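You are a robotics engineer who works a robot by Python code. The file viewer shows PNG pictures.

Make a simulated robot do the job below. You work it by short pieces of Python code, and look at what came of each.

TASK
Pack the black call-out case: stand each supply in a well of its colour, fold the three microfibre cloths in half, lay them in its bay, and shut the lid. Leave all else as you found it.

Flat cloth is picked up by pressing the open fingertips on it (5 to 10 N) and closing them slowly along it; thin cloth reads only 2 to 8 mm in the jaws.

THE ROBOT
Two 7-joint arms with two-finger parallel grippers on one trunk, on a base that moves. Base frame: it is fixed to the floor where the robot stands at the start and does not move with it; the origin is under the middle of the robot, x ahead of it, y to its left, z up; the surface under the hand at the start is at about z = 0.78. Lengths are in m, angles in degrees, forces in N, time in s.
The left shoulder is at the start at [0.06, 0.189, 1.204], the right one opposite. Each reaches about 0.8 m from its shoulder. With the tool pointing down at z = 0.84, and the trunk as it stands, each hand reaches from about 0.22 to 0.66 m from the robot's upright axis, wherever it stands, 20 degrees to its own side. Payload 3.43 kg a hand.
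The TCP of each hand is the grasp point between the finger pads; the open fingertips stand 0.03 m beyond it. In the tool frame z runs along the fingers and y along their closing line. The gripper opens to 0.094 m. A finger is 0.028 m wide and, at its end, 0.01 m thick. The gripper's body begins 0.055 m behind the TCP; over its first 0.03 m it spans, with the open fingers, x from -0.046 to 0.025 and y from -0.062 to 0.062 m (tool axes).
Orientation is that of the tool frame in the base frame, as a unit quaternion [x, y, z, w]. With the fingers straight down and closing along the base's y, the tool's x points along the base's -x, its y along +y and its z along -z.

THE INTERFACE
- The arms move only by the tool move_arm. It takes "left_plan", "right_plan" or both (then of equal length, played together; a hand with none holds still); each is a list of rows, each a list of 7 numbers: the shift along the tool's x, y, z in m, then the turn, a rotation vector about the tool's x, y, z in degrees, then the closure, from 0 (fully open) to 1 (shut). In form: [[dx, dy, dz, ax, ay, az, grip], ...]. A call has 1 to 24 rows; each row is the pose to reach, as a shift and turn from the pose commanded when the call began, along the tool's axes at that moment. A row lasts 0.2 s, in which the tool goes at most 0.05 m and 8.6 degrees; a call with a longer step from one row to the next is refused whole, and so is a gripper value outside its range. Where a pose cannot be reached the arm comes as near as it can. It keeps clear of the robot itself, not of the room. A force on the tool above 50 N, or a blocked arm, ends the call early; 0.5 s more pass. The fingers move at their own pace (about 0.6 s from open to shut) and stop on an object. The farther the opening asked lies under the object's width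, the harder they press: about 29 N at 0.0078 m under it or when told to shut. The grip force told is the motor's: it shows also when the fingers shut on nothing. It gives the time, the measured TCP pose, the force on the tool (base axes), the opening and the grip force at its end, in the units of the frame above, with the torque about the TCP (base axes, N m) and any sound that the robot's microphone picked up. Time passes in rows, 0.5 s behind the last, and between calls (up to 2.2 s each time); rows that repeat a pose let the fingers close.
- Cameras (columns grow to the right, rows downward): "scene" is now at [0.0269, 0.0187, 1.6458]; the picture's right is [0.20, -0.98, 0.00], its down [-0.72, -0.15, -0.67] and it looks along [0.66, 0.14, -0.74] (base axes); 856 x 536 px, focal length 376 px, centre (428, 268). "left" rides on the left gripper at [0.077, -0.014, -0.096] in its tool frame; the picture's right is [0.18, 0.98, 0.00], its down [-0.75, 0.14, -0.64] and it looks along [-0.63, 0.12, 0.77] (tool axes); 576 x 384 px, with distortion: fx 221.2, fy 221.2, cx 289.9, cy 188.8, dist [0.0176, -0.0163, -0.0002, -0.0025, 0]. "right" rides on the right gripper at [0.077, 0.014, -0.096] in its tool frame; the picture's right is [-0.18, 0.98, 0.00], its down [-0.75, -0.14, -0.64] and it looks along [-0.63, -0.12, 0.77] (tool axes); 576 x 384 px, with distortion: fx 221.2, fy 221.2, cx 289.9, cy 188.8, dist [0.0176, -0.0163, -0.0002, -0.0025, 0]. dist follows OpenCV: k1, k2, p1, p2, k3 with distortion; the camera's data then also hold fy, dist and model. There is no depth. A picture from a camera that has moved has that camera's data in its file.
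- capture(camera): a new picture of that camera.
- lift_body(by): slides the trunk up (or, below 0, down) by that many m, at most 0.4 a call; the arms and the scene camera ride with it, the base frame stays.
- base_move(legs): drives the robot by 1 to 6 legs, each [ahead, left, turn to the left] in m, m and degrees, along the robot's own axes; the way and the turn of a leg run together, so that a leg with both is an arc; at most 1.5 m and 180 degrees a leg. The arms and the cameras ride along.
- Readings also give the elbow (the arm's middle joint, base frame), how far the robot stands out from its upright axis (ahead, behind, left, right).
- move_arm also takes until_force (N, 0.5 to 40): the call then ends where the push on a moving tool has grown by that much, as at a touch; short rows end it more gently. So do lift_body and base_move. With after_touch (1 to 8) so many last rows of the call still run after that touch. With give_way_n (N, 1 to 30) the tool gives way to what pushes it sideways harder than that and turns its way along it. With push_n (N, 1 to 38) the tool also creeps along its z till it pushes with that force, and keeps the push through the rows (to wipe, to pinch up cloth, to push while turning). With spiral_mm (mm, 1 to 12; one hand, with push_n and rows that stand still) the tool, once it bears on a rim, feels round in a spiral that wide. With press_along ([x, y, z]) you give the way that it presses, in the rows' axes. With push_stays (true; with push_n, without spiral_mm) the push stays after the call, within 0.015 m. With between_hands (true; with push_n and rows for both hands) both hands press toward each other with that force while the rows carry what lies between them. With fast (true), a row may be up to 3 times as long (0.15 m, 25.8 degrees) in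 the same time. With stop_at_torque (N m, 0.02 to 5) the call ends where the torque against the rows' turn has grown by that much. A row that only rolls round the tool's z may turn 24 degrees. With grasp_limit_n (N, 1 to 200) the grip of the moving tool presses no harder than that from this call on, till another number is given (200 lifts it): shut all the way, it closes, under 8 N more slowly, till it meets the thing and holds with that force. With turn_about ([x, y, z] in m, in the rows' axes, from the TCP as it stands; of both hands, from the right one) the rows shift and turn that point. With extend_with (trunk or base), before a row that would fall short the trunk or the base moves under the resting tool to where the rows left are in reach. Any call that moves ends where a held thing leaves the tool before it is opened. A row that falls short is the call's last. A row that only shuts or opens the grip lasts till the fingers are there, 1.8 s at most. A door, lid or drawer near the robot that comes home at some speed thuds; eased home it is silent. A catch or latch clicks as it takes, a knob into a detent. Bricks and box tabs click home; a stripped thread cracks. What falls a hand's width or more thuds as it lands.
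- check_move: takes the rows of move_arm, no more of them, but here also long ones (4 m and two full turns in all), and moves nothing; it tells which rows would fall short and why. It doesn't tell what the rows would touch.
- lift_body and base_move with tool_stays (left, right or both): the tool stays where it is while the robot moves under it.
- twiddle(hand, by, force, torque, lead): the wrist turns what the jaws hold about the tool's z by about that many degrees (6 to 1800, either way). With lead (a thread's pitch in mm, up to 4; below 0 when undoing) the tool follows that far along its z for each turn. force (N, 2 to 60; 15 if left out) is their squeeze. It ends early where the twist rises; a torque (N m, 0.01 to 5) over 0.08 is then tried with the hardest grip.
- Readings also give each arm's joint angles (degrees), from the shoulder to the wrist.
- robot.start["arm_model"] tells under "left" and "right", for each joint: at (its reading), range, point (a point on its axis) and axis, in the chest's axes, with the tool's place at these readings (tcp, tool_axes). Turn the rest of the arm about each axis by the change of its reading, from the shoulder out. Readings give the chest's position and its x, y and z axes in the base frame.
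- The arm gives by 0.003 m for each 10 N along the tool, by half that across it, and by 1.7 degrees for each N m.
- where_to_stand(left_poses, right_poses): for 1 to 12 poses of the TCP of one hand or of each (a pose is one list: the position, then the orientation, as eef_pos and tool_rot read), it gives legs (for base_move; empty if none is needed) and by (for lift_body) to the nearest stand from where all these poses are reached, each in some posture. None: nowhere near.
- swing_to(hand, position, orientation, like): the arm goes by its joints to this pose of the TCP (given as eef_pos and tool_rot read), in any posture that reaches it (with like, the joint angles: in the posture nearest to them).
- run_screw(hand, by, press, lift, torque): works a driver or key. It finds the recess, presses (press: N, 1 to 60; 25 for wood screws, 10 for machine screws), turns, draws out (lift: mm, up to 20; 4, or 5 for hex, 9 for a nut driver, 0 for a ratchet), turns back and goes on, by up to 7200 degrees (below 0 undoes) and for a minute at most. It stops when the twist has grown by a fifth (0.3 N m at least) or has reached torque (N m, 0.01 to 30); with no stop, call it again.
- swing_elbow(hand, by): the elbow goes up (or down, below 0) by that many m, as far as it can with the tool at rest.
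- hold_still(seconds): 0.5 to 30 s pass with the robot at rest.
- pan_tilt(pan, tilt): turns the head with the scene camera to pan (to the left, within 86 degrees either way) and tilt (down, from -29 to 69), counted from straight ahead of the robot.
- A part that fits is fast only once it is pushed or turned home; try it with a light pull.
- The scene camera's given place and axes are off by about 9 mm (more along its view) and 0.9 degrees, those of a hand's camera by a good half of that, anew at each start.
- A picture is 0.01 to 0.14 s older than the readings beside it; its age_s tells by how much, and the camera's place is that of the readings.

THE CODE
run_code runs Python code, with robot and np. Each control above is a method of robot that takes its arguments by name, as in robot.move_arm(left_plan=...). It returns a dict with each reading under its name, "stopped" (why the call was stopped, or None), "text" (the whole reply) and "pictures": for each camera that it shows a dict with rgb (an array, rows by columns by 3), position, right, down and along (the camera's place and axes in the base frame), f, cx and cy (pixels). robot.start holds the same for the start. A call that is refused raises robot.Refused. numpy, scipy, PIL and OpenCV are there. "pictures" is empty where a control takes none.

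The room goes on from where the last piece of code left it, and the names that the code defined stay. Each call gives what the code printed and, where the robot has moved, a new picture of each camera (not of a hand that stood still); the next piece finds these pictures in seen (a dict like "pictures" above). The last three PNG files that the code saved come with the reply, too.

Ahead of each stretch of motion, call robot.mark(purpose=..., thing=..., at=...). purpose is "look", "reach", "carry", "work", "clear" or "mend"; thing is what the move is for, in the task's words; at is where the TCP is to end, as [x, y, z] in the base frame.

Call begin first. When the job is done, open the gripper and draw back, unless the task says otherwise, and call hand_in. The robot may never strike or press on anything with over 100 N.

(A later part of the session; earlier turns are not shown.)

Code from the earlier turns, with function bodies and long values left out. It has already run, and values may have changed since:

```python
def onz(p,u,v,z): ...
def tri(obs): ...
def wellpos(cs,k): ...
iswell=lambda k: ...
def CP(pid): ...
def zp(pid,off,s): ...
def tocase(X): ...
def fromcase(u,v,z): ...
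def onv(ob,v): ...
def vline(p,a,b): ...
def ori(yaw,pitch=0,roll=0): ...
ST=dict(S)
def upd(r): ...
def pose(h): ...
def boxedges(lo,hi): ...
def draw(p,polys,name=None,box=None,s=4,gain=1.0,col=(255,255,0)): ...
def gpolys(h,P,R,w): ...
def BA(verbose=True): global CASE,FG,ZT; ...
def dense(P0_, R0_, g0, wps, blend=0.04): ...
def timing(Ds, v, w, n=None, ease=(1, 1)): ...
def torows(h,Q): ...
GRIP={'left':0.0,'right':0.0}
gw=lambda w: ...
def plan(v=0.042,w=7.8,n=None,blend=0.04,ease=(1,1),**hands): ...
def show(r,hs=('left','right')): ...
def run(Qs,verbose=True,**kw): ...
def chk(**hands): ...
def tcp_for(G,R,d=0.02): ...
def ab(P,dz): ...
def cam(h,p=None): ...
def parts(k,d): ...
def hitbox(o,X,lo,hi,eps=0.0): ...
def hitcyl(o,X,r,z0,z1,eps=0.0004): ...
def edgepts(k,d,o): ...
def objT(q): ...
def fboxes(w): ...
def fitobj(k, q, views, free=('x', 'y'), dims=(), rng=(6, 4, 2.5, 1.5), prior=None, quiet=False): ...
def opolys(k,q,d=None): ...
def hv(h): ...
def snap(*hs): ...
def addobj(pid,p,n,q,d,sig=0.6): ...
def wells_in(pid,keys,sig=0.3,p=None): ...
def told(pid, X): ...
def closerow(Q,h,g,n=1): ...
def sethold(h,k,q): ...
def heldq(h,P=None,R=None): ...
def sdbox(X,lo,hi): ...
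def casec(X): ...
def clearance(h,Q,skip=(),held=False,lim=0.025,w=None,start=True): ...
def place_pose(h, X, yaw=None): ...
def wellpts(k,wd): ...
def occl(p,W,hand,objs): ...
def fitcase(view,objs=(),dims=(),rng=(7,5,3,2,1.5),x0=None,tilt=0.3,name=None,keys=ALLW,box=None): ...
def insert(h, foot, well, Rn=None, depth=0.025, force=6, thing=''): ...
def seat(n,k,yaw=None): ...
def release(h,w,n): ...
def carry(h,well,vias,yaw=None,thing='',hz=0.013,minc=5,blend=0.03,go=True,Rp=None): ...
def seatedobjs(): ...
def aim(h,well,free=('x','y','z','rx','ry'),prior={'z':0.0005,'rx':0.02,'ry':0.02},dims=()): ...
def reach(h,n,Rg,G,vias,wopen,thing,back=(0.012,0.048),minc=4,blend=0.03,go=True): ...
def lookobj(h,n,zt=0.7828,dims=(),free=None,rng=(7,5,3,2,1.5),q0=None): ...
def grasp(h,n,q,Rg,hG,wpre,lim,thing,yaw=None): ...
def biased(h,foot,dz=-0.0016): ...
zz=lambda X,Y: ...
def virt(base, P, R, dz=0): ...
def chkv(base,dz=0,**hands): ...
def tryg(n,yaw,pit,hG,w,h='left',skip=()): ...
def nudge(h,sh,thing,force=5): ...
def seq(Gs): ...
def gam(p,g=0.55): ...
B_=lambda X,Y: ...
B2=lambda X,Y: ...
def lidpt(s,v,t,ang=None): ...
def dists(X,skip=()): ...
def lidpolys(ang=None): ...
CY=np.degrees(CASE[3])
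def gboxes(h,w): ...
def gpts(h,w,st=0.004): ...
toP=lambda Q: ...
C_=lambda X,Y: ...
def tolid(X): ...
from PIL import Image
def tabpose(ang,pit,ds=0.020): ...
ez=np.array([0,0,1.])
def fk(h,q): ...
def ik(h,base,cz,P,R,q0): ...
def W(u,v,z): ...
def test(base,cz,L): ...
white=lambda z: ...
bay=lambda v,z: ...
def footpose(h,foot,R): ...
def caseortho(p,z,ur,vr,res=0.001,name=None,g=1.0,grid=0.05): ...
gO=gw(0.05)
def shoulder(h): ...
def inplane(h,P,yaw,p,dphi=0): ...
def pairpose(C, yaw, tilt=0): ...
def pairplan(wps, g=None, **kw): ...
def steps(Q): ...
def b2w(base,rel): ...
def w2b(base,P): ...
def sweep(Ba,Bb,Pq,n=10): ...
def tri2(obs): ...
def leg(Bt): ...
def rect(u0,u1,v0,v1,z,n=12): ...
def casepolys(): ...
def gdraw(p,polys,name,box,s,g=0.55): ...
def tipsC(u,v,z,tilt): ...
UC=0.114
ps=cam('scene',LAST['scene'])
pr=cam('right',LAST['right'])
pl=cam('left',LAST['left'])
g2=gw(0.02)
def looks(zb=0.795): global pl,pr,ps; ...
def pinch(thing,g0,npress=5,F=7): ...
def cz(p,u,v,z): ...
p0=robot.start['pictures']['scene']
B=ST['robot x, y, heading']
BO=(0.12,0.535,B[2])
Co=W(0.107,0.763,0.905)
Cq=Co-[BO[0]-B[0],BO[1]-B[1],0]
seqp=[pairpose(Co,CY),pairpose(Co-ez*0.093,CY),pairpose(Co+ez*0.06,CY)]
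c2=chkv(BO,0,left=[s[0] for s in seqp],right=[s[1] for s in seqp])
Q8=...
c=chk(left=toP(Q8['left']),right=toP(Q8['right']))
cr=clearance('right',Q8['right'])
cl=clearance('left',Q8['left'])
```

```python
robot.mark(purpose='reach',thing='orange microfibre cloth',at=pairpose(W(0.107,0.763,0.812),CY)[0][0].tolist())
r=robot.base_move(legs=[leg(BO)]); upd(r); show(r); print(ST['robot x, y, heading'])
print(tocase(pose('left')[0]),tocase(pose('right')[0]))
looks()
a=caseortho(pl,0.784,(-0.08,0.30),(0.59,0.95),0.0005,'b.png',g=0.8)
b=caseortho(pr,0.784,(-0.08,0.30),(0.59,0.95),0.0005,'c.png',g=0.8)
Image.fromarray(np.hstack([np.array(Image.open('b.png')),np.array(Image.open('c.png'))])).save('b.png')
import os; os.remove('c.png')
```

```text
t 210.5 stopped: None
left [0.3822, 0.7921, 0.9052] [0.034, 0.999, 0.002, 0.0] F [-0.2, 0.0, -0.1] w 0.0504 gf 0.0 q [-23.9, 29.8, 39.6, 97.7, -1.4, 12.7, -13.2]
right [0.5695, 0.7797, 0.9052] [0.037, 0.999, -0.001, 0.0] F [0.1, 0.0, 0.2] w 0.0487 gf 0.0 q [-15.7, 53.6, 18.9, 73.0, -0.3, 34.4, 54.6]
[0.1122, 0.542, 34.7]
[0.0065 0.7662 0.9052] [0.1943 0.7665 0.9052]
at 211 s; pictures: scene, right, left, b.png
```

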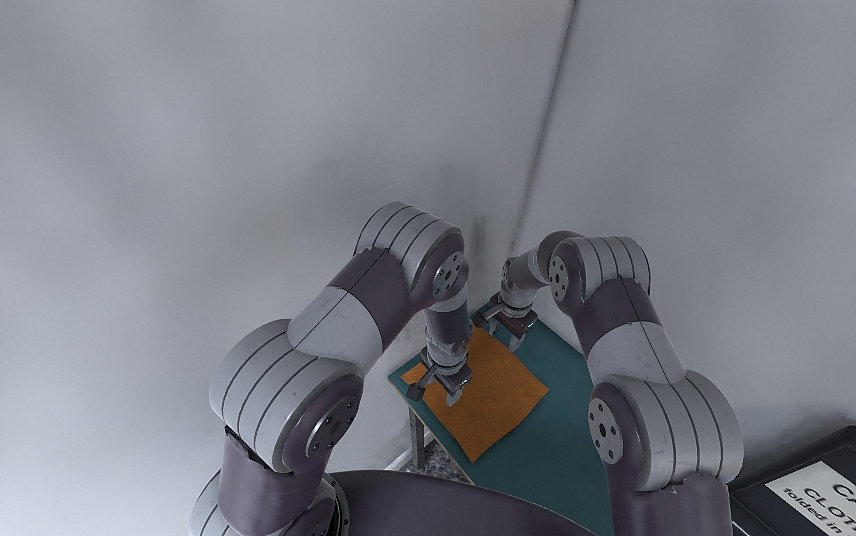

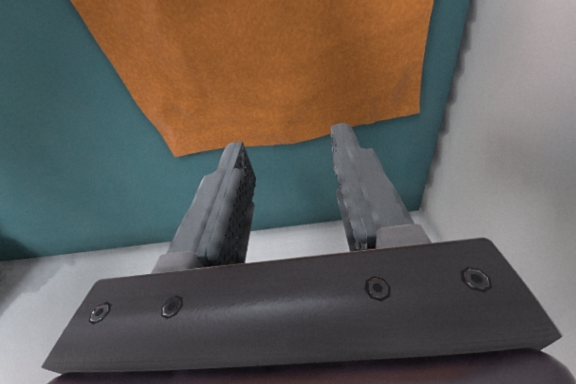

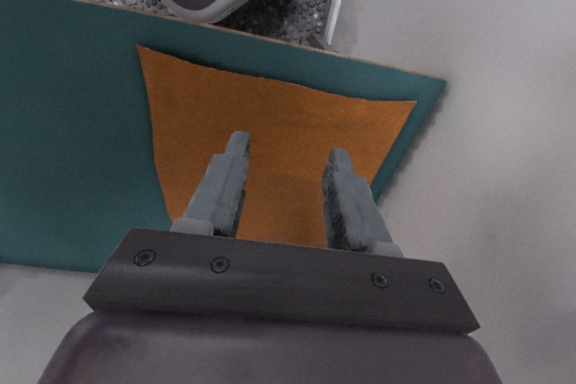

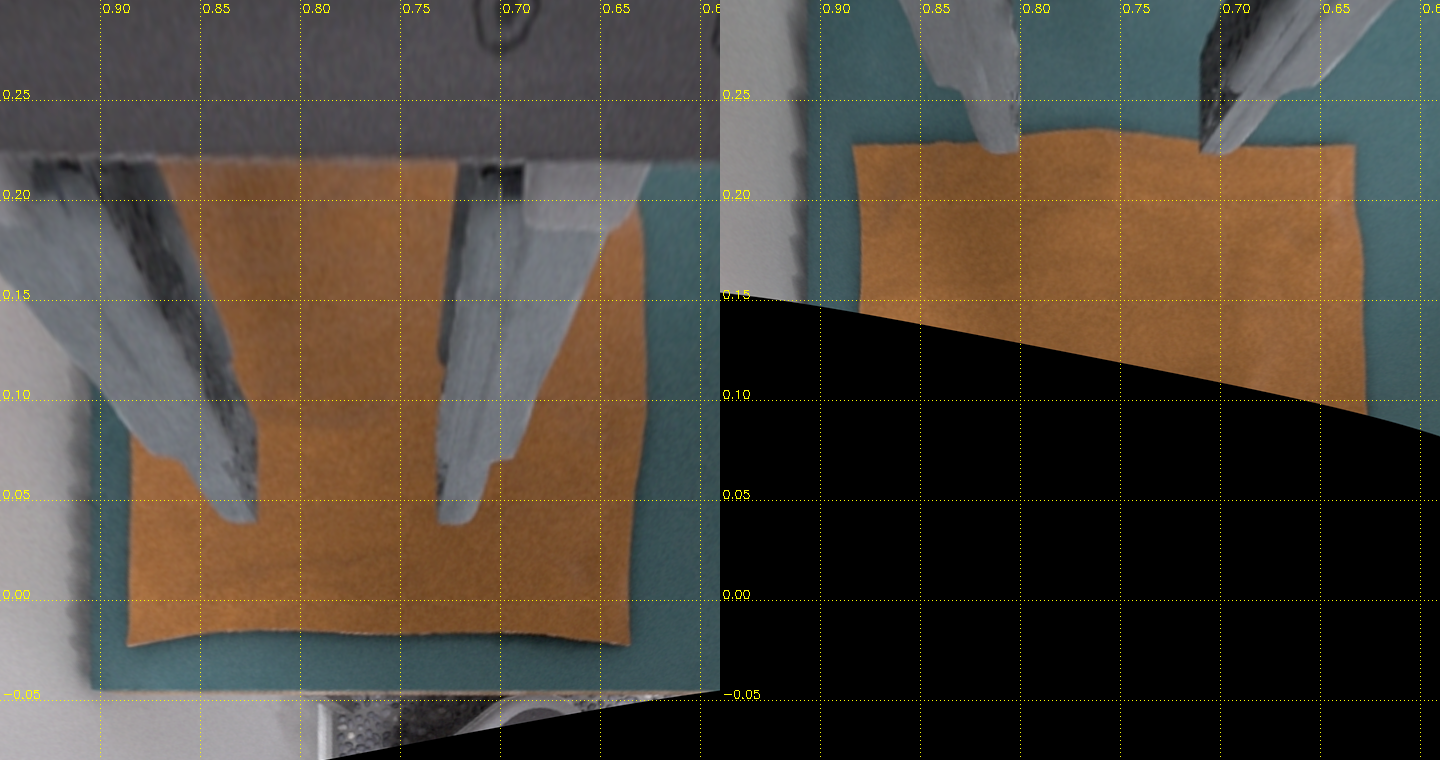

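```python
SP=0.1865
Ck=W(0.109,0.758,0.818); yk=CY-1.2
Q4=pairplan([(Ck+ez*0.03,yk,0),(Ck,yk,0)],v=0.025); steps(Q4)
c=chk(left=toP(Q4['left']),right=toP(Q4['right'])); print(c)
if 'every row' in c:
    robot.mark(purpose='reach',thing='orange microfibre cloth',at=(Q4['left'][-1,:3]-ez*0.006).tolist())
    r=run(Q4)
    print(tocase(pose('left')[0]),tocase(pose('right')[0]))
    r=pinch('orange microfibre cloth',gO)
    looks()
    draw(pr,[],'a.png',(190,0,390,220),4,1.0)
    draw(pl,[],'b.png',(190,60,390,240),4,1.3)
```

```text
left 6 0.0201
right 6 0.0201
every row is in reach
t 212.1 stopped: None
left [0.391, 0.7864, 0.8173] [0.043, 0.999, -0.002, 0.001] F [-0.2, -0.2, 0.0] w 0.0504 gf 0.0 q [-25.0, 46.1, 41.5, 85.6, 1.3, 6.6, -15.6]
right [0.5764, 0.7701, 0.8172] [0.045, 0.999, 0.0, 0.001] F [0.4, -0.4, 0.1] w 0.0487 gf 0.0 q [-14.2, 66.5, 20.0, 64.7, -0.3, 28.6, 54.1]
  > left joints allow a turn about the tool's z of: [160.0, -180.0]
  > right joints allow a turn about the tool's z of: [110.0, -220.0]
  err mm [ 0.   1.1 -0.7] deg [-0.23 -0.1   0.16] chest z 1.2053
  err mm [-0.3  1.4 -0.8] deg [-0.01 -0.11 -0.07] chest z 1.2053
[0.0157 0.7611 0.8173] [0.2018 0.7574 0.8172]
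t 216.3 stopped: None
left [0.3916, 0.7867, 0.811] [0.046, 0.999, 0.002, 0.002] F [0.2, -1.0, 7.1] w 0.0024 gf 29.1 q [-25.1, 47.6, 41.3, 84.4, -1.0, 6.4, -13.7]
right [0.5771, 0.7702, 0.8118] [0.042, 0.999, 0.002, 0.001] F [-0.6, -0.9, 7.3] w 0.0024 gf 29.0 q [-14.1, 67.8, 19.7, 63.6, 0.0, 28.6, 53.4]
  > left joints allow a turn about the tool's z of: [160.0, -180.0]
  > right joints allow a turn about the tool's z of: [110.0, -220.0]
at 216 s; pictures: scene, right, left, a.png, b.png
```

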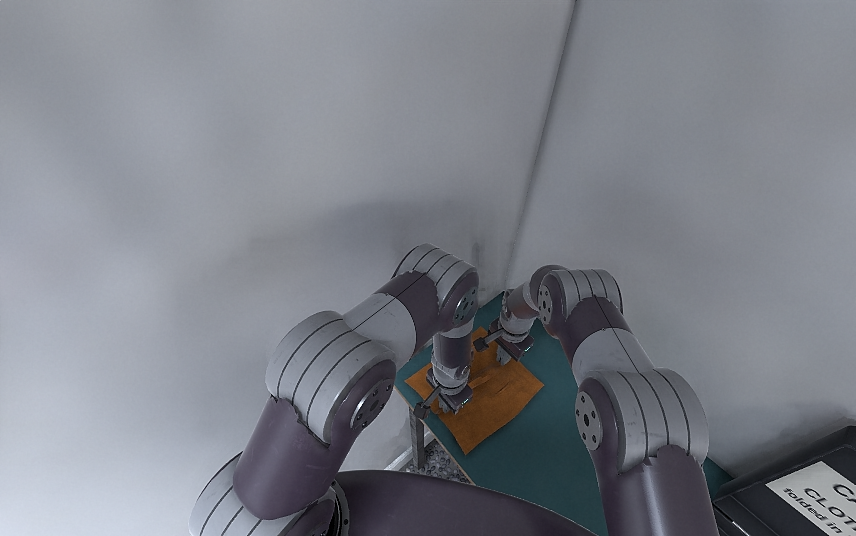

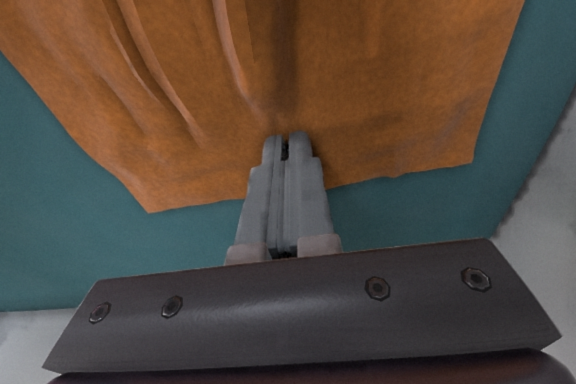

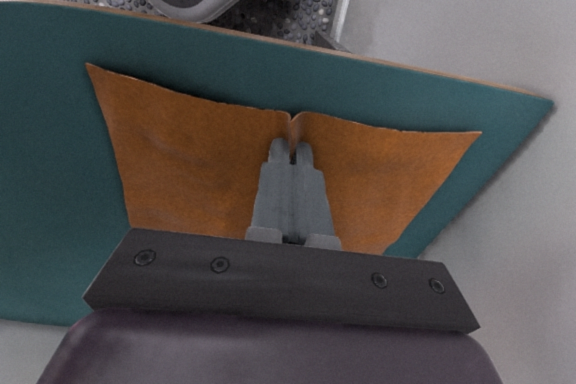

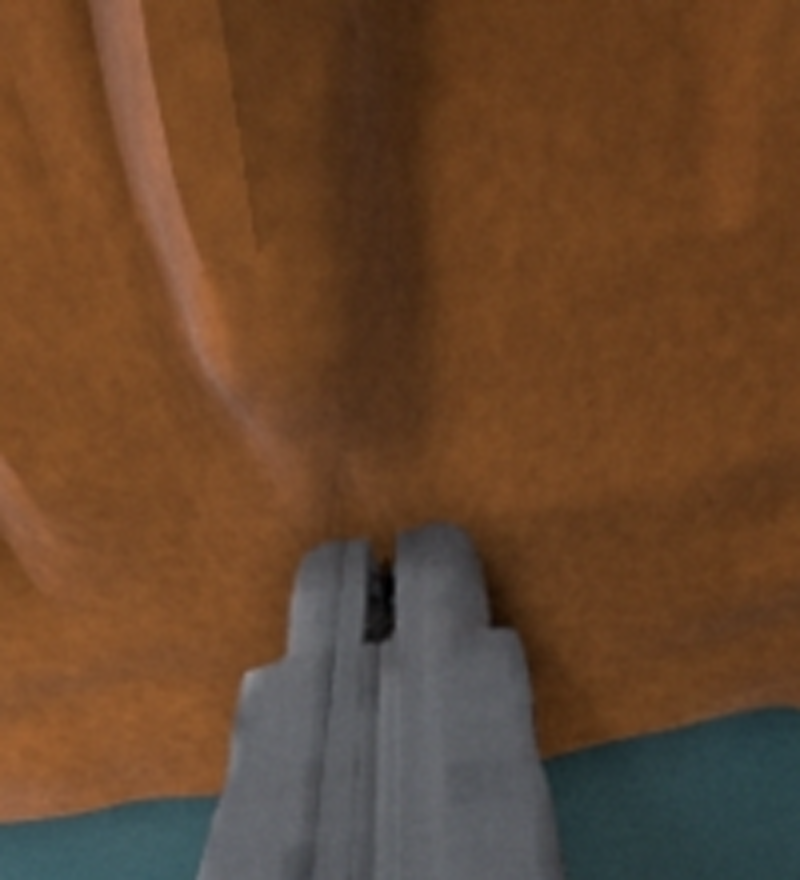

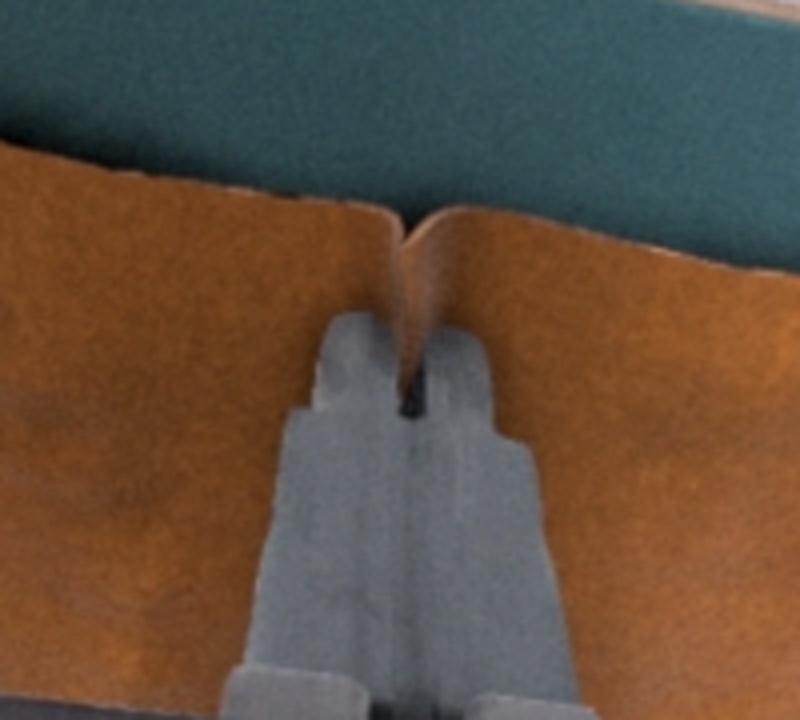

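```python
SP=0.1845
C0=(pose('left')[0]+pose('right')[0])/2
Q5=pairplan([(C0+ez*0.032,yk,0)],v=0.016,blend=0.05); steps(Q5)
robot.mark(purpose='work',thing='orange microfibre cloth (fold in half by lifting its midline)',at=(Q5['left'][-1,:3]+ez*0.15).tolist())
r=run(Q5)
```

```text
left 2 0.0161
right 2 0.0158
t 217.2 stopped: None
left [0.3913, 0.7867, 0.8412] [0.041, 0.999, -0.003, -0.001] F [0.2, 0.1, -0.3] w 0.0024 gf 29.1 q [-24.9, 42.0, 40.8, 88.7, 1.3, 8.7, -15.6]
right [0.5759, 0.77, 0.8411] [0.046, 0.999, -0.003, -0.003] F [-0.4, -0.4, 0.1] w 0.0024 gf 29.1 q [-14.1, 62.7, 20.1, 67.2, 0.1, 30.4, 53.8]
  > left joints allow a turn about the tool's z of: [150.0, -190.0]
  > right joints allow a turn about the tool's z of: [110.0, -220.0]
  err mm [-0.3 -0.4 -2. ] deg [-0.34  0.13  0.39] chest z 1.2054
  err mm [-0.3 -0.3 -2.3] deg [-0.33  0.36 -0.19] chest z 1.2054
at 217 s; pictures: scene, right, left
```

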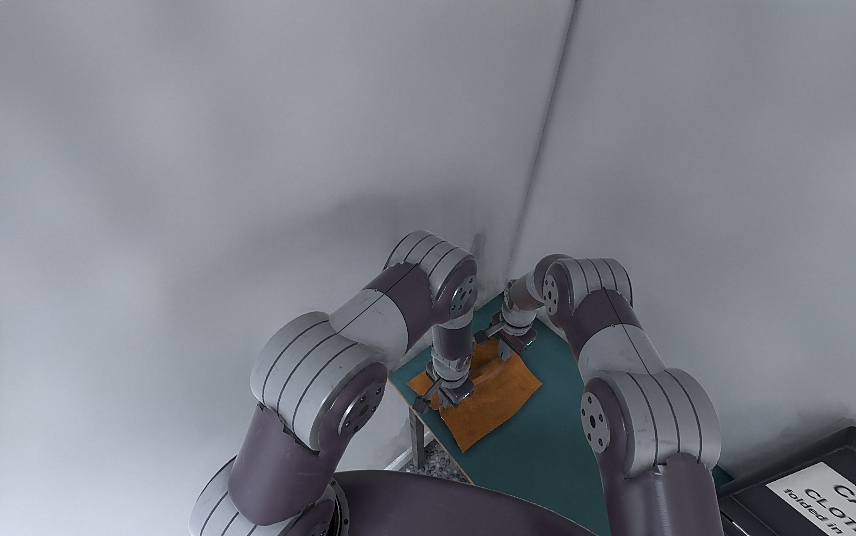

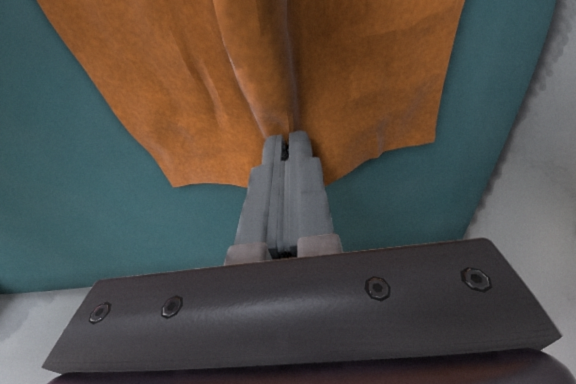

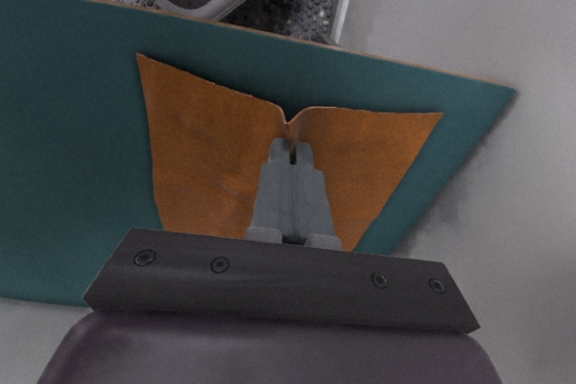

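```python
B=ST['robot x, y, heading']; BL=(0.072,0.057,B[2])
Cs=W(0.105,0.135,1.0)
Ch=Cs+[B[0]-BL[0],B[1]-BL[1],0]; print(tocase(Ch))
Q6=pairplan([(C0+ez*0.15,CY,0),(Ch,CY,0)],v=0.032,blend=0.06); steps(Q6)
c=chk(left=toP(Q6['left']),right=toP(Q6['right'])); print(c)
layw=[tipsC(UC,0.122,0.942,0),tipsC(UC,0.142,0.904,2),tipsC(UC,0.20,0.854,8),tipsC(UC,0.254,0.812,14)]
seqp=[pairpose(Cs,CY)]+[pairpose(*w_) for w_ in layw]
c2=chkv(BL,0,left=[s[0] for s in seqp],right=[s[1] for s in seqp]); print(c2)
if 'every row' in c and 'every row' in c2:
    r=run(Q6)
    robot.mark(purpose='carry',thing='orange microfibre cloth',at=pairpose(Cs,CY)[0][0].tolist())
    r=robot.base_move(legs=[leg(BL)]); upd(r); show(r); print(ST['robot x, y, heading'])
    print(tocase(pose('left')[0]),tocase(pose('right')[0]))
    looks()
    gdraw(ps,[],'c.png',(430,310,620,500),5,0.7)
    gdraw(pr,casepolys(),'a.png',(130,0,460,200),4,0.7)
    gdraw(pl,casepolys(),'b.png',(200,20,450,260),4,0.7)
```

```text
[0.1122 0.6217 1.    ]
left 10 0.0302
right 10 0.0302
every row is in reach
every row is in reach
t 219.9 stopped: None
left [0.3857, 0.647, 0.9996] [0.037, 0.999, 0.002, -0.002] F [0.3, 0.2, -0.2] w 0.0024 gf 28.9 q [-48.7, 17.3, 33.0, 103.4, -0.5, 26.5, 10.4]
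right [0.5694, 0.6346, 1.0] [0.036, 0.999, -0.002, 0.002] F [0.0, 0.0, 0.0] w 0.0024 gf 29.5 q [-1.3, 24.0, 26.2, 100.7, -0.6, 28.9, 40.4]
  > left joints allow a turn about the tool's z of: [180.0, -160.0]
  > right joints allow a turn about the tool's z of: [130.0, -210.0]
  err mm [-0.1 -0.1 -0.4] deg [ 0.24  0.22 -0.36] chest z 1.2055
  err mm [-0.5  0.   0. ] deg [-0.24 -0.22 -0.24] chest z 1.2055
t 223.3 stopped: None
left [0.3259, 0.1518, 0.9997] [0.044, 0.999, 0.003, -0.002] F [0.4, -0.1, -0.1] w 0.0024 gf 28.8 q [-48.8, 17.3, 33.0, 103.4, -0.5, 26.5, 10.5]
right [0.51, 0.1368, 0.9998] [0.044, 0.999, -0.001, 0.002] F [-0.1, -0.3, 0.2] w 0.0024 gf 29.3 q [-1.2, 24.0, 26.3, 100.7, -0.6, 28.8, 40.3]
[0.0487, 0.0518, 33.6]
[-0.0062  0.1235  0.9997] [0.1785 0.121  0.9998]
at 224 s; pictures: scene, right, left, c.png, a.png, b.png
```

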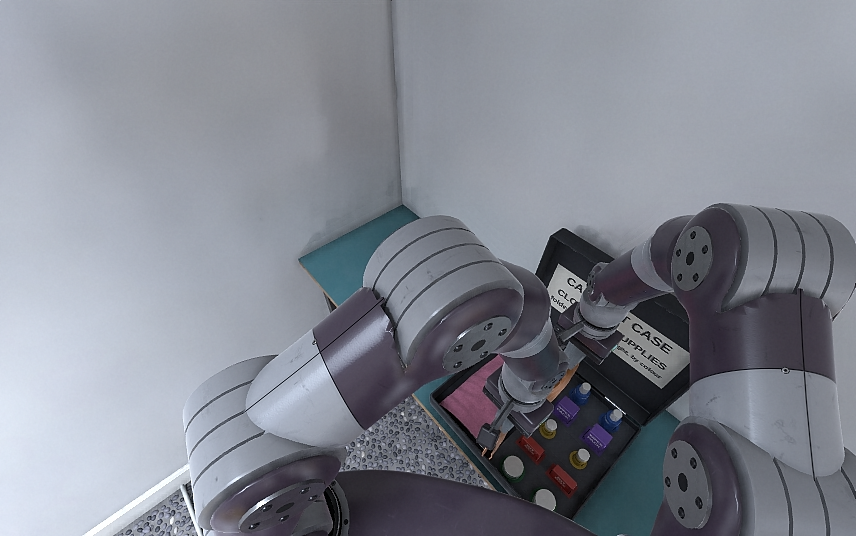

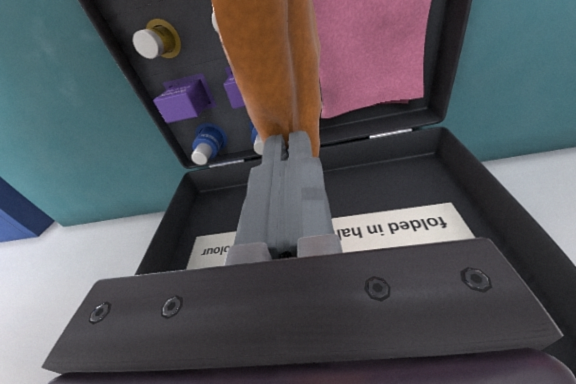

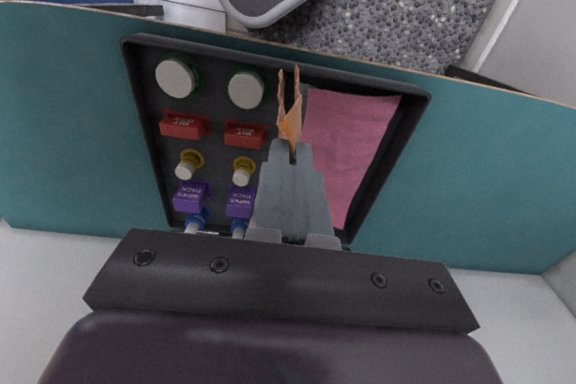

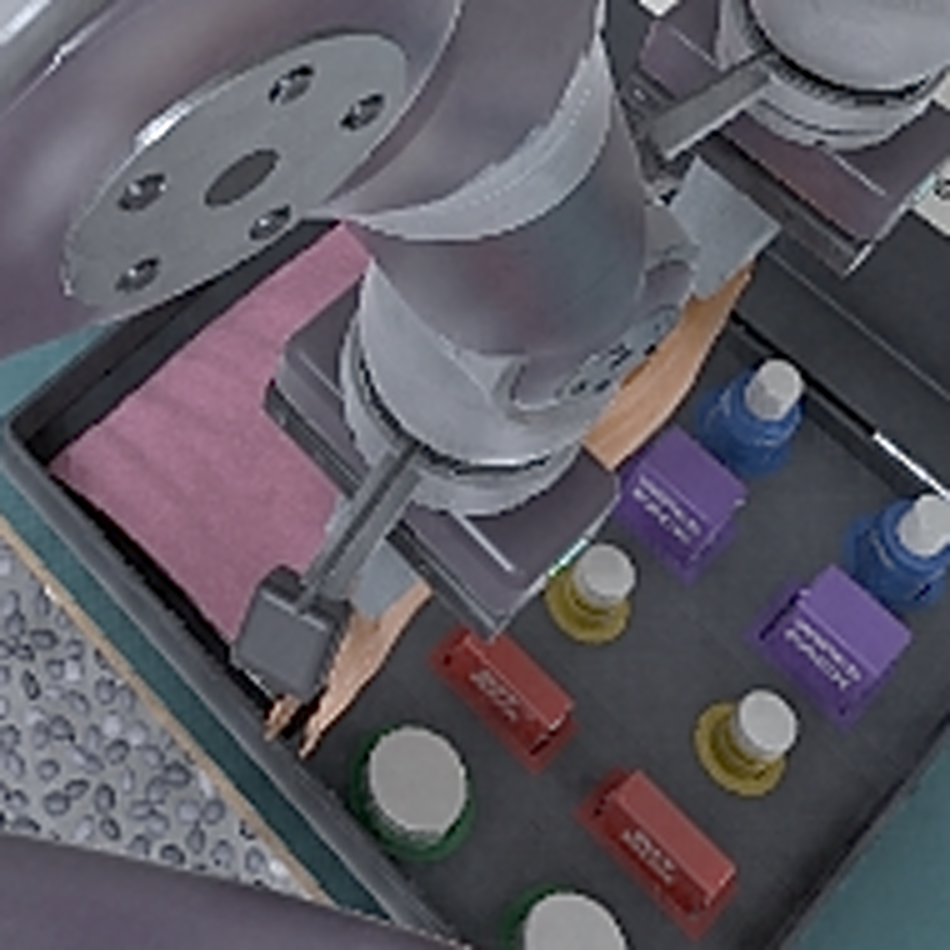

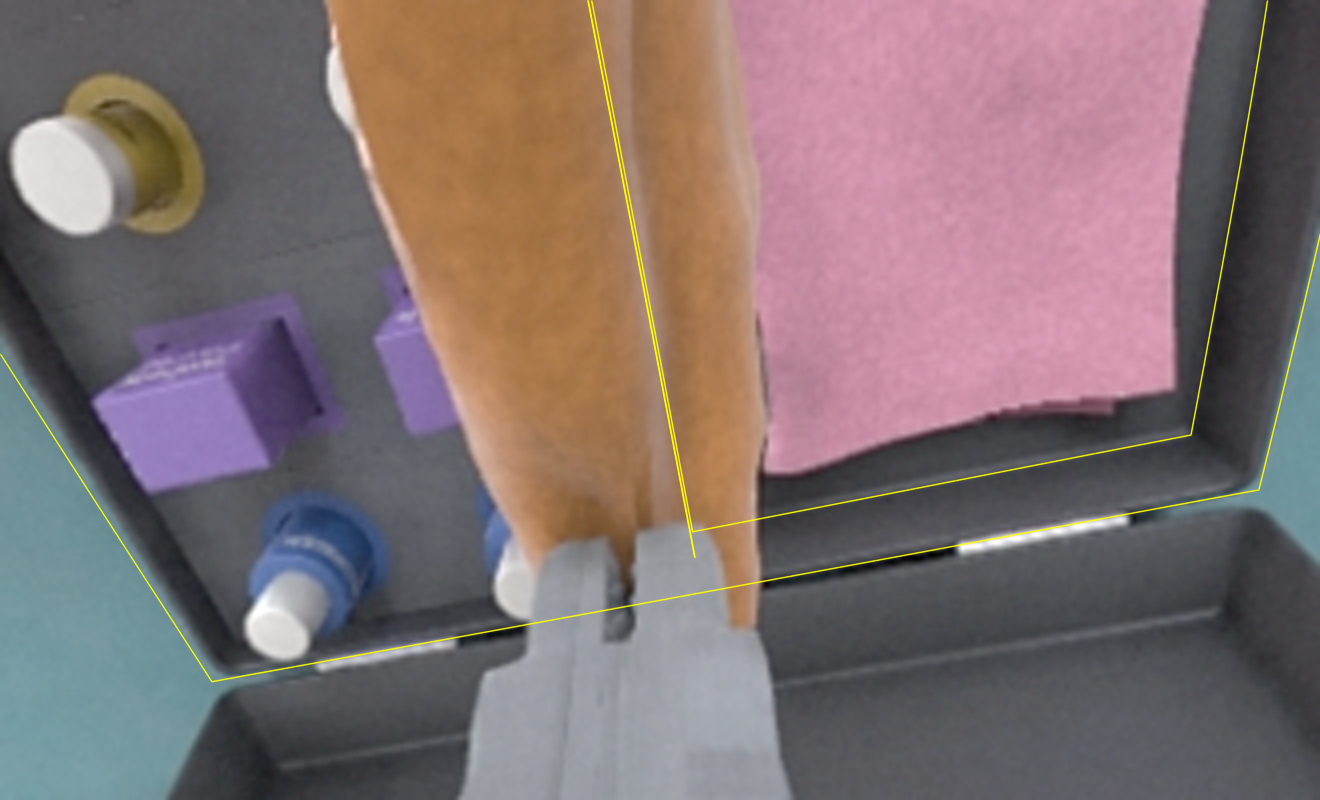

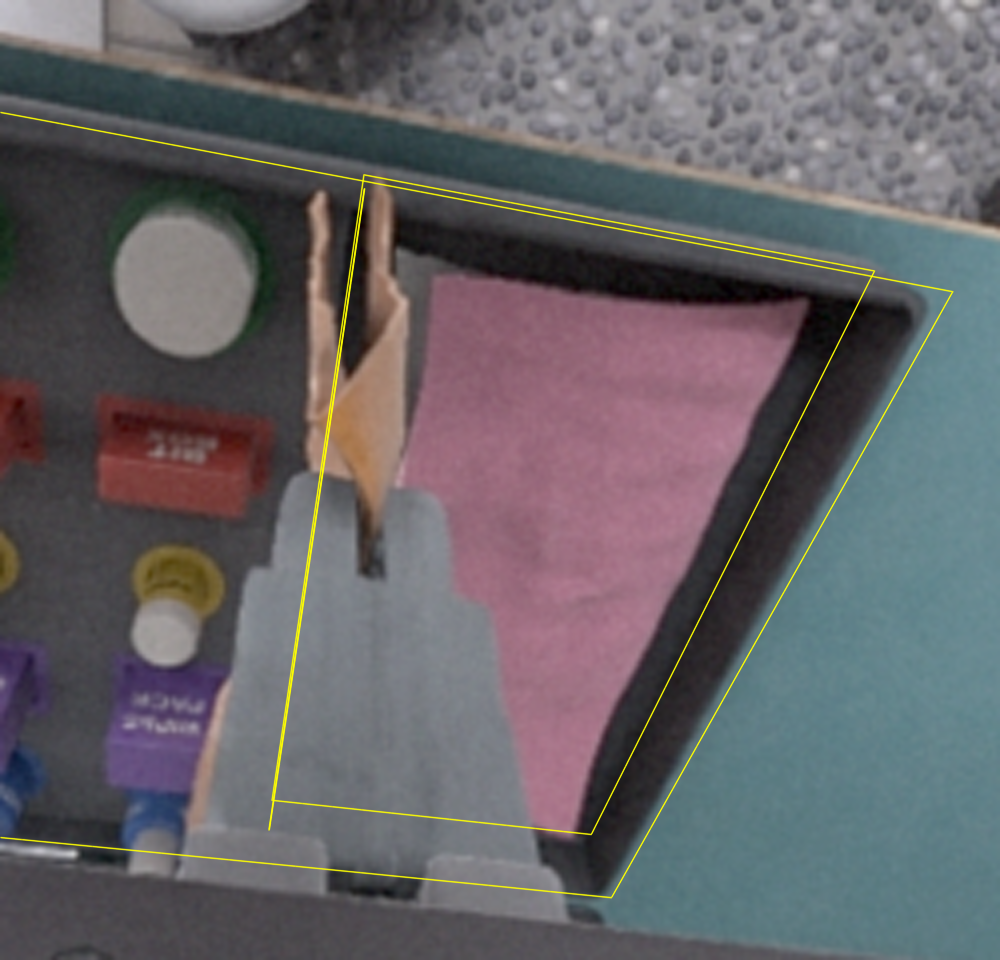

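```python
for tl in [14,12,10,8,6]:
    layw=[tipsC(UC,0.122,0.942,0),tipsC(UC,0.142,0.904,tl/7),tipsC(UC,0.20,0.854,tl*0.57),tipsC(UC,0.254,0.812,tl)]
    Q7=pairplan(layw,v=0.016,blend=0.02)
    c=chk(left=toP(Q7['left']),right=toP(Q7['right'])); print(tl,c[:150])
    if 'every row' in c: break
steps(Q7)
cr=clearance('right',Q7['right']); cl=clearance('left',Q7['left'])
if 'every row' in c and tl>=10 and min([v_[0] for v_ in list(cr.values())+list(cl.values())])>=8:
    robot.mark(purpose='carry',thing='orange microfibre cloth (lay it folded in the bay)',at=Q7['left'][-1,:3].tolist())
    r=run(Q7)
    looks()
    gdraw(pl,[],'a.png',(0,0,576,280),2,0.7)
    gdraw(pr,[],'b.png',(0,0,576,280),2,0.7)
    gdraw(ps,[],'c.png',(400,290,660,530),4,0.7)
```

```text
14 every row is in reach
left 17 0.015
right 17 0.015
clear mm (row): {'lid': (18, 17.0), 'rim': (19, 17.0)}
clear mm (row): {'rim': (19, 17.0)}
t 228.1 stopped: None
left [0.3637, 0.2882, 0.8409] [0.034, 0.992, -0.122, -0.004] F [0.0, -0.2, 0.0] w 0.0024 gf 29.6 q [-19.1, 43.7, 45.2, 73.8, 32.5, 25.2, -48.9]
right [0.5458, 0.2761, 0.8412] [0.033, 0.992, -0.119, -0.003] F [0.5, -0.3, -0.1] w 0.0024 gf 28.8 q [-15.5, 76.5, 10.8, 49.5, -10.3, 54.5, 59.7]
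  > left joints allow a turn about the tool's z of: [130.0, -230.0]
  > right joints allow a turn about the tool's z of: [110.0, -230.0]
  err mm [ 0.6  0.9 -0.2] deg [-0.02 -0.02 -0.04] chest z 1.2054
  err mm [-1.4  1.3  0.1] deg [ 0.31 -0.13  0.09] chest z 1.2054
at 228 s; pictures: scene, right, left, a.png, b.png, c.png
```

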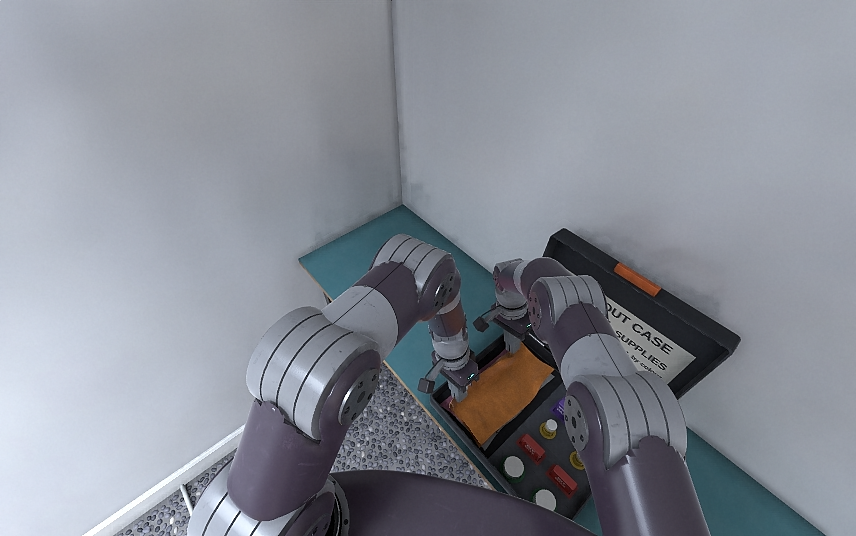

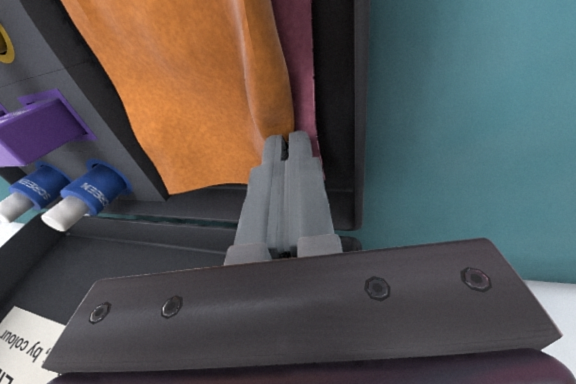

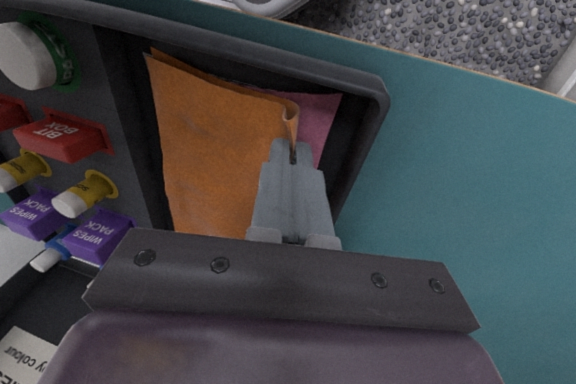

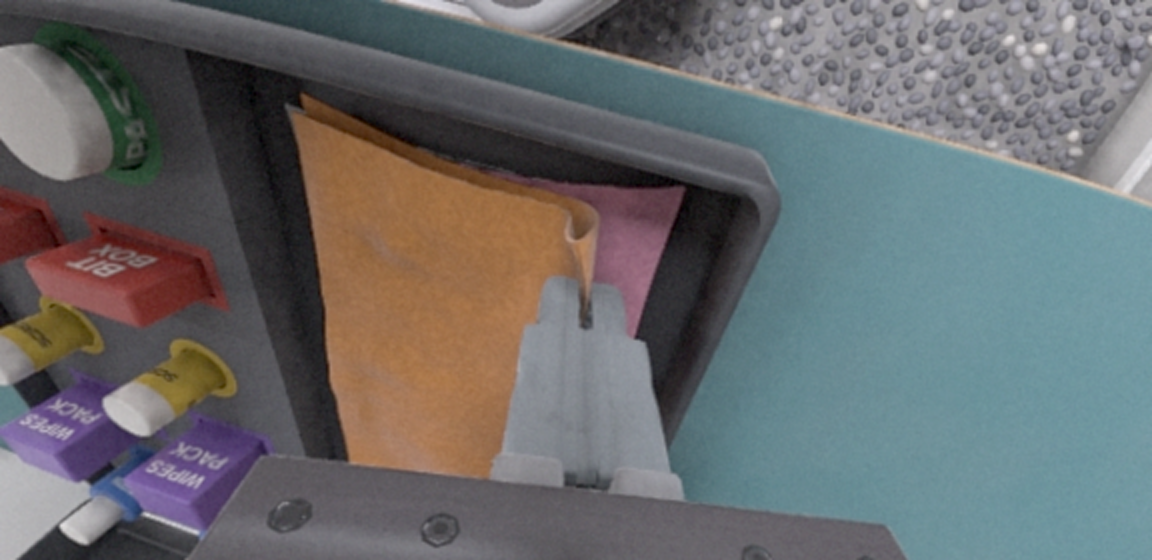

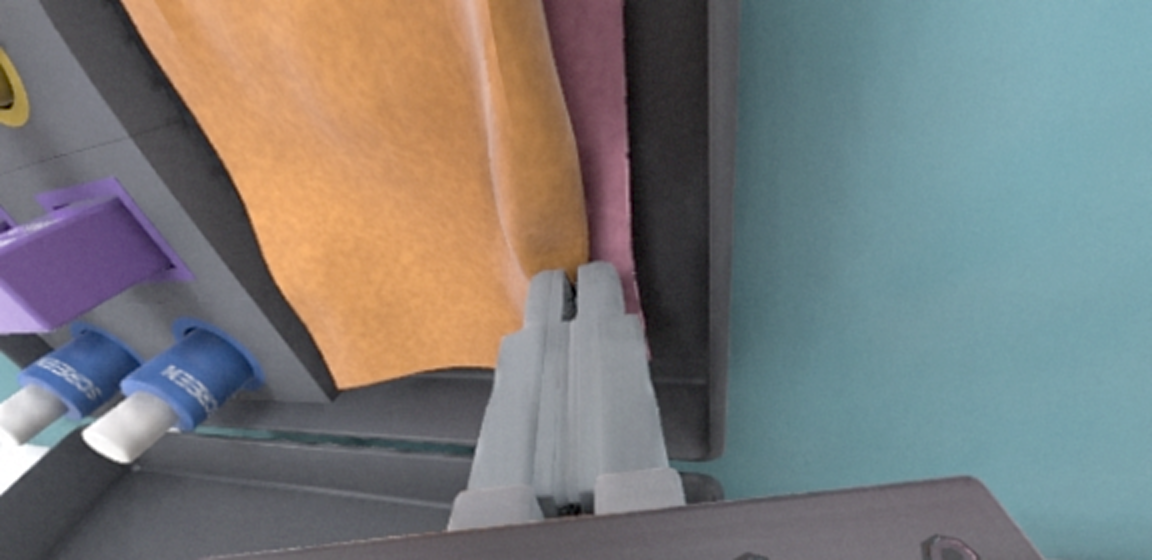

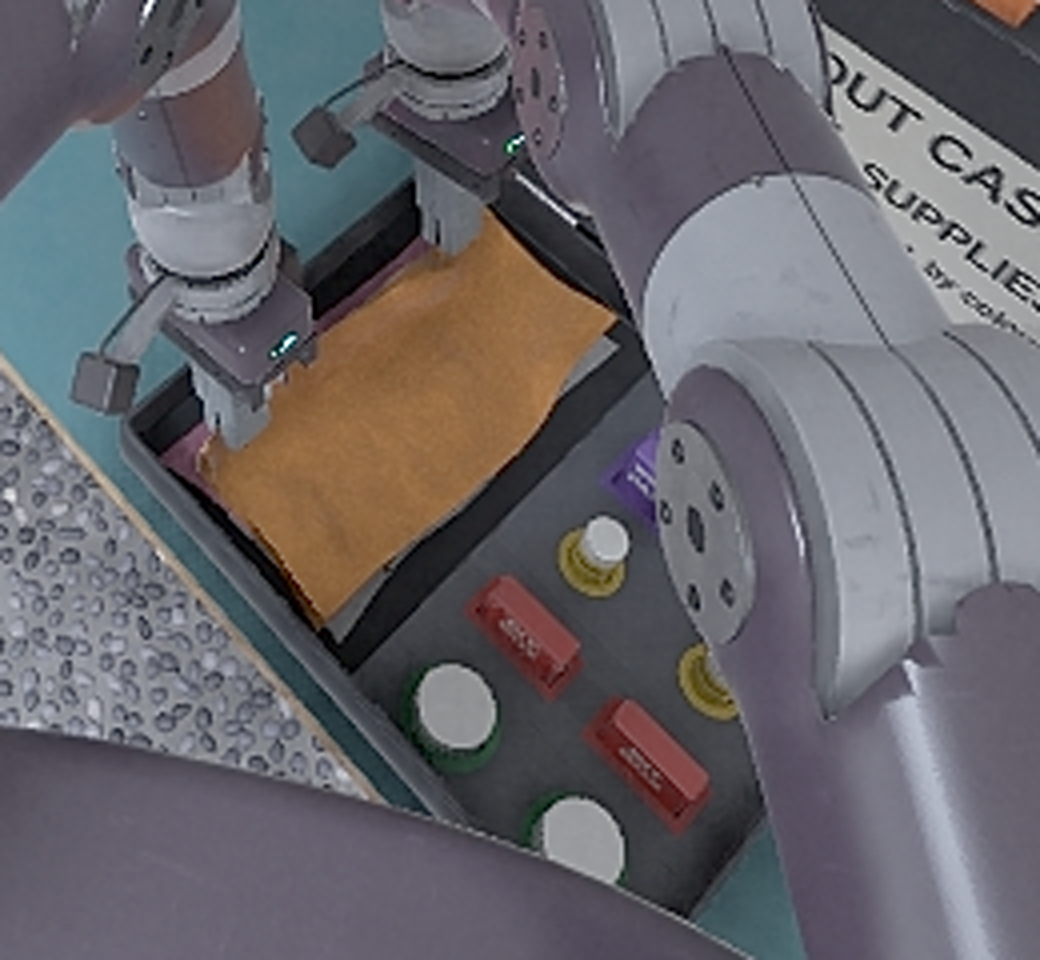

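```python
def lidarc(p0,p1,angs,ds=0.022):
    return [tabpose(a,p1+(p0-p1)*a/95.8,ds) for a in angs]
angs=[95.8,85,75,65,55,45,35,25,15,5,0]
up_=[pairpose(*tipsC(UC,0.264,0.85,8)),pairpose(*tipsC(UC,0.27,0.90,0))]
parkL=(W(0.03,0.48,1.02),ori(10))
parkR=(W(0.10,-0.20,1.05),ori(CY))
for p0,p1 in [(38,0),(38,10),(38,20),(30,0),(45,0)]:
    A=lidarc(p0,p1,angs)
    pre=(A[0][0]-A[0][1].apply([0,0,0.04]),A[0][1])
    Lr=[up_[0][1],up_[1][1],(W(0.19,0.18,1.10),ori(CY,20)),pre]+A
    Ll=[up_[0][0],up_[1][0]]+[parkL]*(len(Lr)-2)
    print('R',p0,p1,chk(left=Ll,right=Lr)[:330])
    Ll=[up_[0][0],up_[1][0],(W(0.05,0.22,1.05),ori(CY,10)),pre]+A
    Lr=[up_[0][1],up_[1][1],(W(0.17,0.0,1.0),ori(CY))]+[parkR]*(len(Ll)-3)
    print('L',p0,p1,chk(left=Ll,right=Lr)[:330])
```

```text
R 38 0 every row is in reach
L 38 0 left hand would fall short: row 12, 13, 14, 15 (row 12: the arm would meet the robot's body; short by 0.013 m and 1.0 degrees; another posture of the arm reaches the last pose; with extend_with the robot looks for a place from which the rows are in reach)
R 38 10 right hand would fall short: row 13, 14, 15 (row 13: the arm would meet the robot's body; short by 0.014 m and 1.0 degrees; another posture of the arm reaches the last pose; with extend_with the robot looks for a place from which the rows are in reach)
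L 38 10 left hand would fall short: row 12, 13, 14, 15 (row 12: the arm would meet the robot's body; short by 0.044 m and 2.0 degrees; another posture of the arm reaches the last pose; with extend_with the robot looks for a place from which the rows are in reach)
R 38 20 right hand would fall short: row 13, 14, 15 (row 13: the arm would meet the robot's body; short by 0.054 m and 2.0 degrees; the last pose is in reach with the trunk moved by 0.1 m; with extend_with the robot looks for a place from which the rows are in reach)
L 38 20 left hand would fall short: row 11, 12, 13, 14, 15 (row 11: the arm would meet the robot's body; short by 0.009 m and 0.0 degrees; the last pose is in reach with the trunk moved by 0.1 m; with extend_with the robot looks for a place from which the rows are in reach)
R 30 0 every row is in reach
L 30 0 left hand would fall short: row 13, 14, 15 (row 13: the arm would meet the robot's body; short by 0.055 m and 4.0 degrees; another posture of the arm reaches the last pose; with extend_with the robot looks for a place from which the rows are in reach)
R 45 0 every row is in reach
L 45 0 left hand would fall short: row 12, 13, 14, 15 (row 12: the arm would meet the robot's body; short by 0.023 m and 2.0 degrees; another posture of the arm reaches the last pose; with extend_with the robot looks for a place from which the rows are in reach)
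at 228 s; pictures: scene
```

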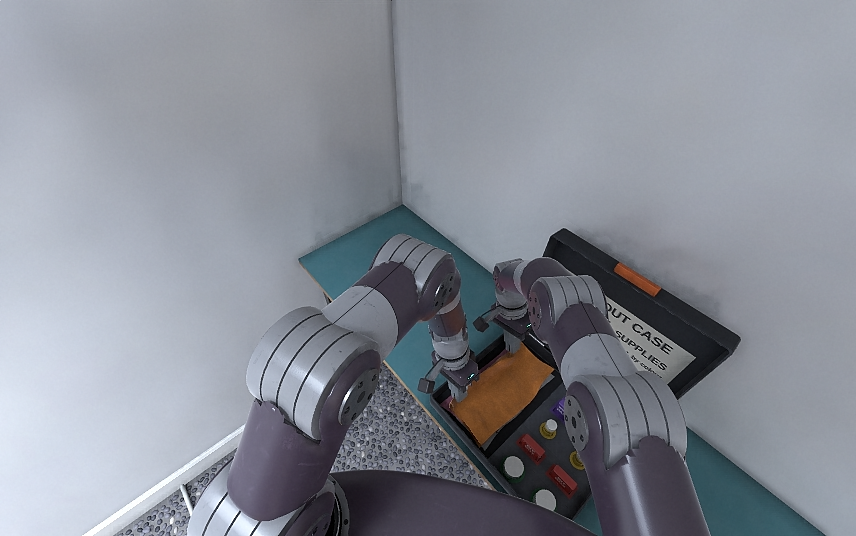

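```python
GRIP['left']=GRIP['right']=g2
Q8=pairplan([tipsC(UC-0.002,0.266,0.836,8)+(g2,),tipsC(UC-0.008,0.272,0.885,0)+(gw(0.04),)],v=0.022,blend=0.02)
for h in Q8:
    P_,R_=pose(h); Q8[h]=np.vstack([np.r_[P_,R_.as_quat(),g2],Q8[h]])
steps(Q8); print(np.round(Q8['left'][:,7],2))
c=chk(left=toP(Q8['left']),right=toP(Q8['right'])); print(c)
cr=clearance('right',Q8['right']); cl=clearance('left',Q8['left'])
GRIP['left']=GRIP['right']=1.0
if 'every row' in c and min([v_[0] for v_ in list(cr.values())+list(cl.values())])>=5:
    robot.mark(purpose='clear',thing='orange microfibre cloth',at=Q8['left'][-1,:3].tolist())
    r=run(Q8)
    looks()
    gdraw(ps,[],'c.png',(400,290,660,530),4,0.7)
    gdraw(pr,[],'b.png',(0,0,400,240),3,0.7)
    caseortho(ps,0.801,(-0.06,0.29),(0.08,0.33),0.0004,'a.png',g=0.8)
```

```text
left 7 0.0172
right 7 0.0171
[0.79 0.79 0.78 0.73 0.66 0.6  0.57]
every row is in reach
clear mm (row): {'lid': (20, 0.0), 'rim': (9, 0.0)}
clear mm (row): {'rim': (9, 0.0)}
t 230.5 stopped: None
left [0.3559, 0.2992, 0.9153] [0.033, 0.999, -0.001, 0.001] F [-0.3, 0.1, -0.2] w 0.0408 gf 0.1 q [-24.5, 30.7, 38.9, 91.2, 0.3, 19.1, -13.2]
right [0.5413, 0.2866, 0.915] [0.033, 0.999, -0.003, 0.0] F [0.3, -0.4, 0.1] w 0.0403 gf 0.0 q [-13.4, 55.6, 17.9, 66.7, -0.4, 40.0, 51.1]
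  > left joints allow a turn about the tool's z of: [160.0, -180.0]
  > right joints allow a turn about the tool's z of: [120.0, -220.0]
  err mm [0.  0.6 0.3] deg [-0.12 -0.11  0.1 ] chest z 1.2054
  err mm [ 1.3  0.5 -0. ] deg [-0.34  0.01  0.1 ] chest z 1.2054
at 231 s; pictures: scene, right, left, c.png, b.png, a.png
```

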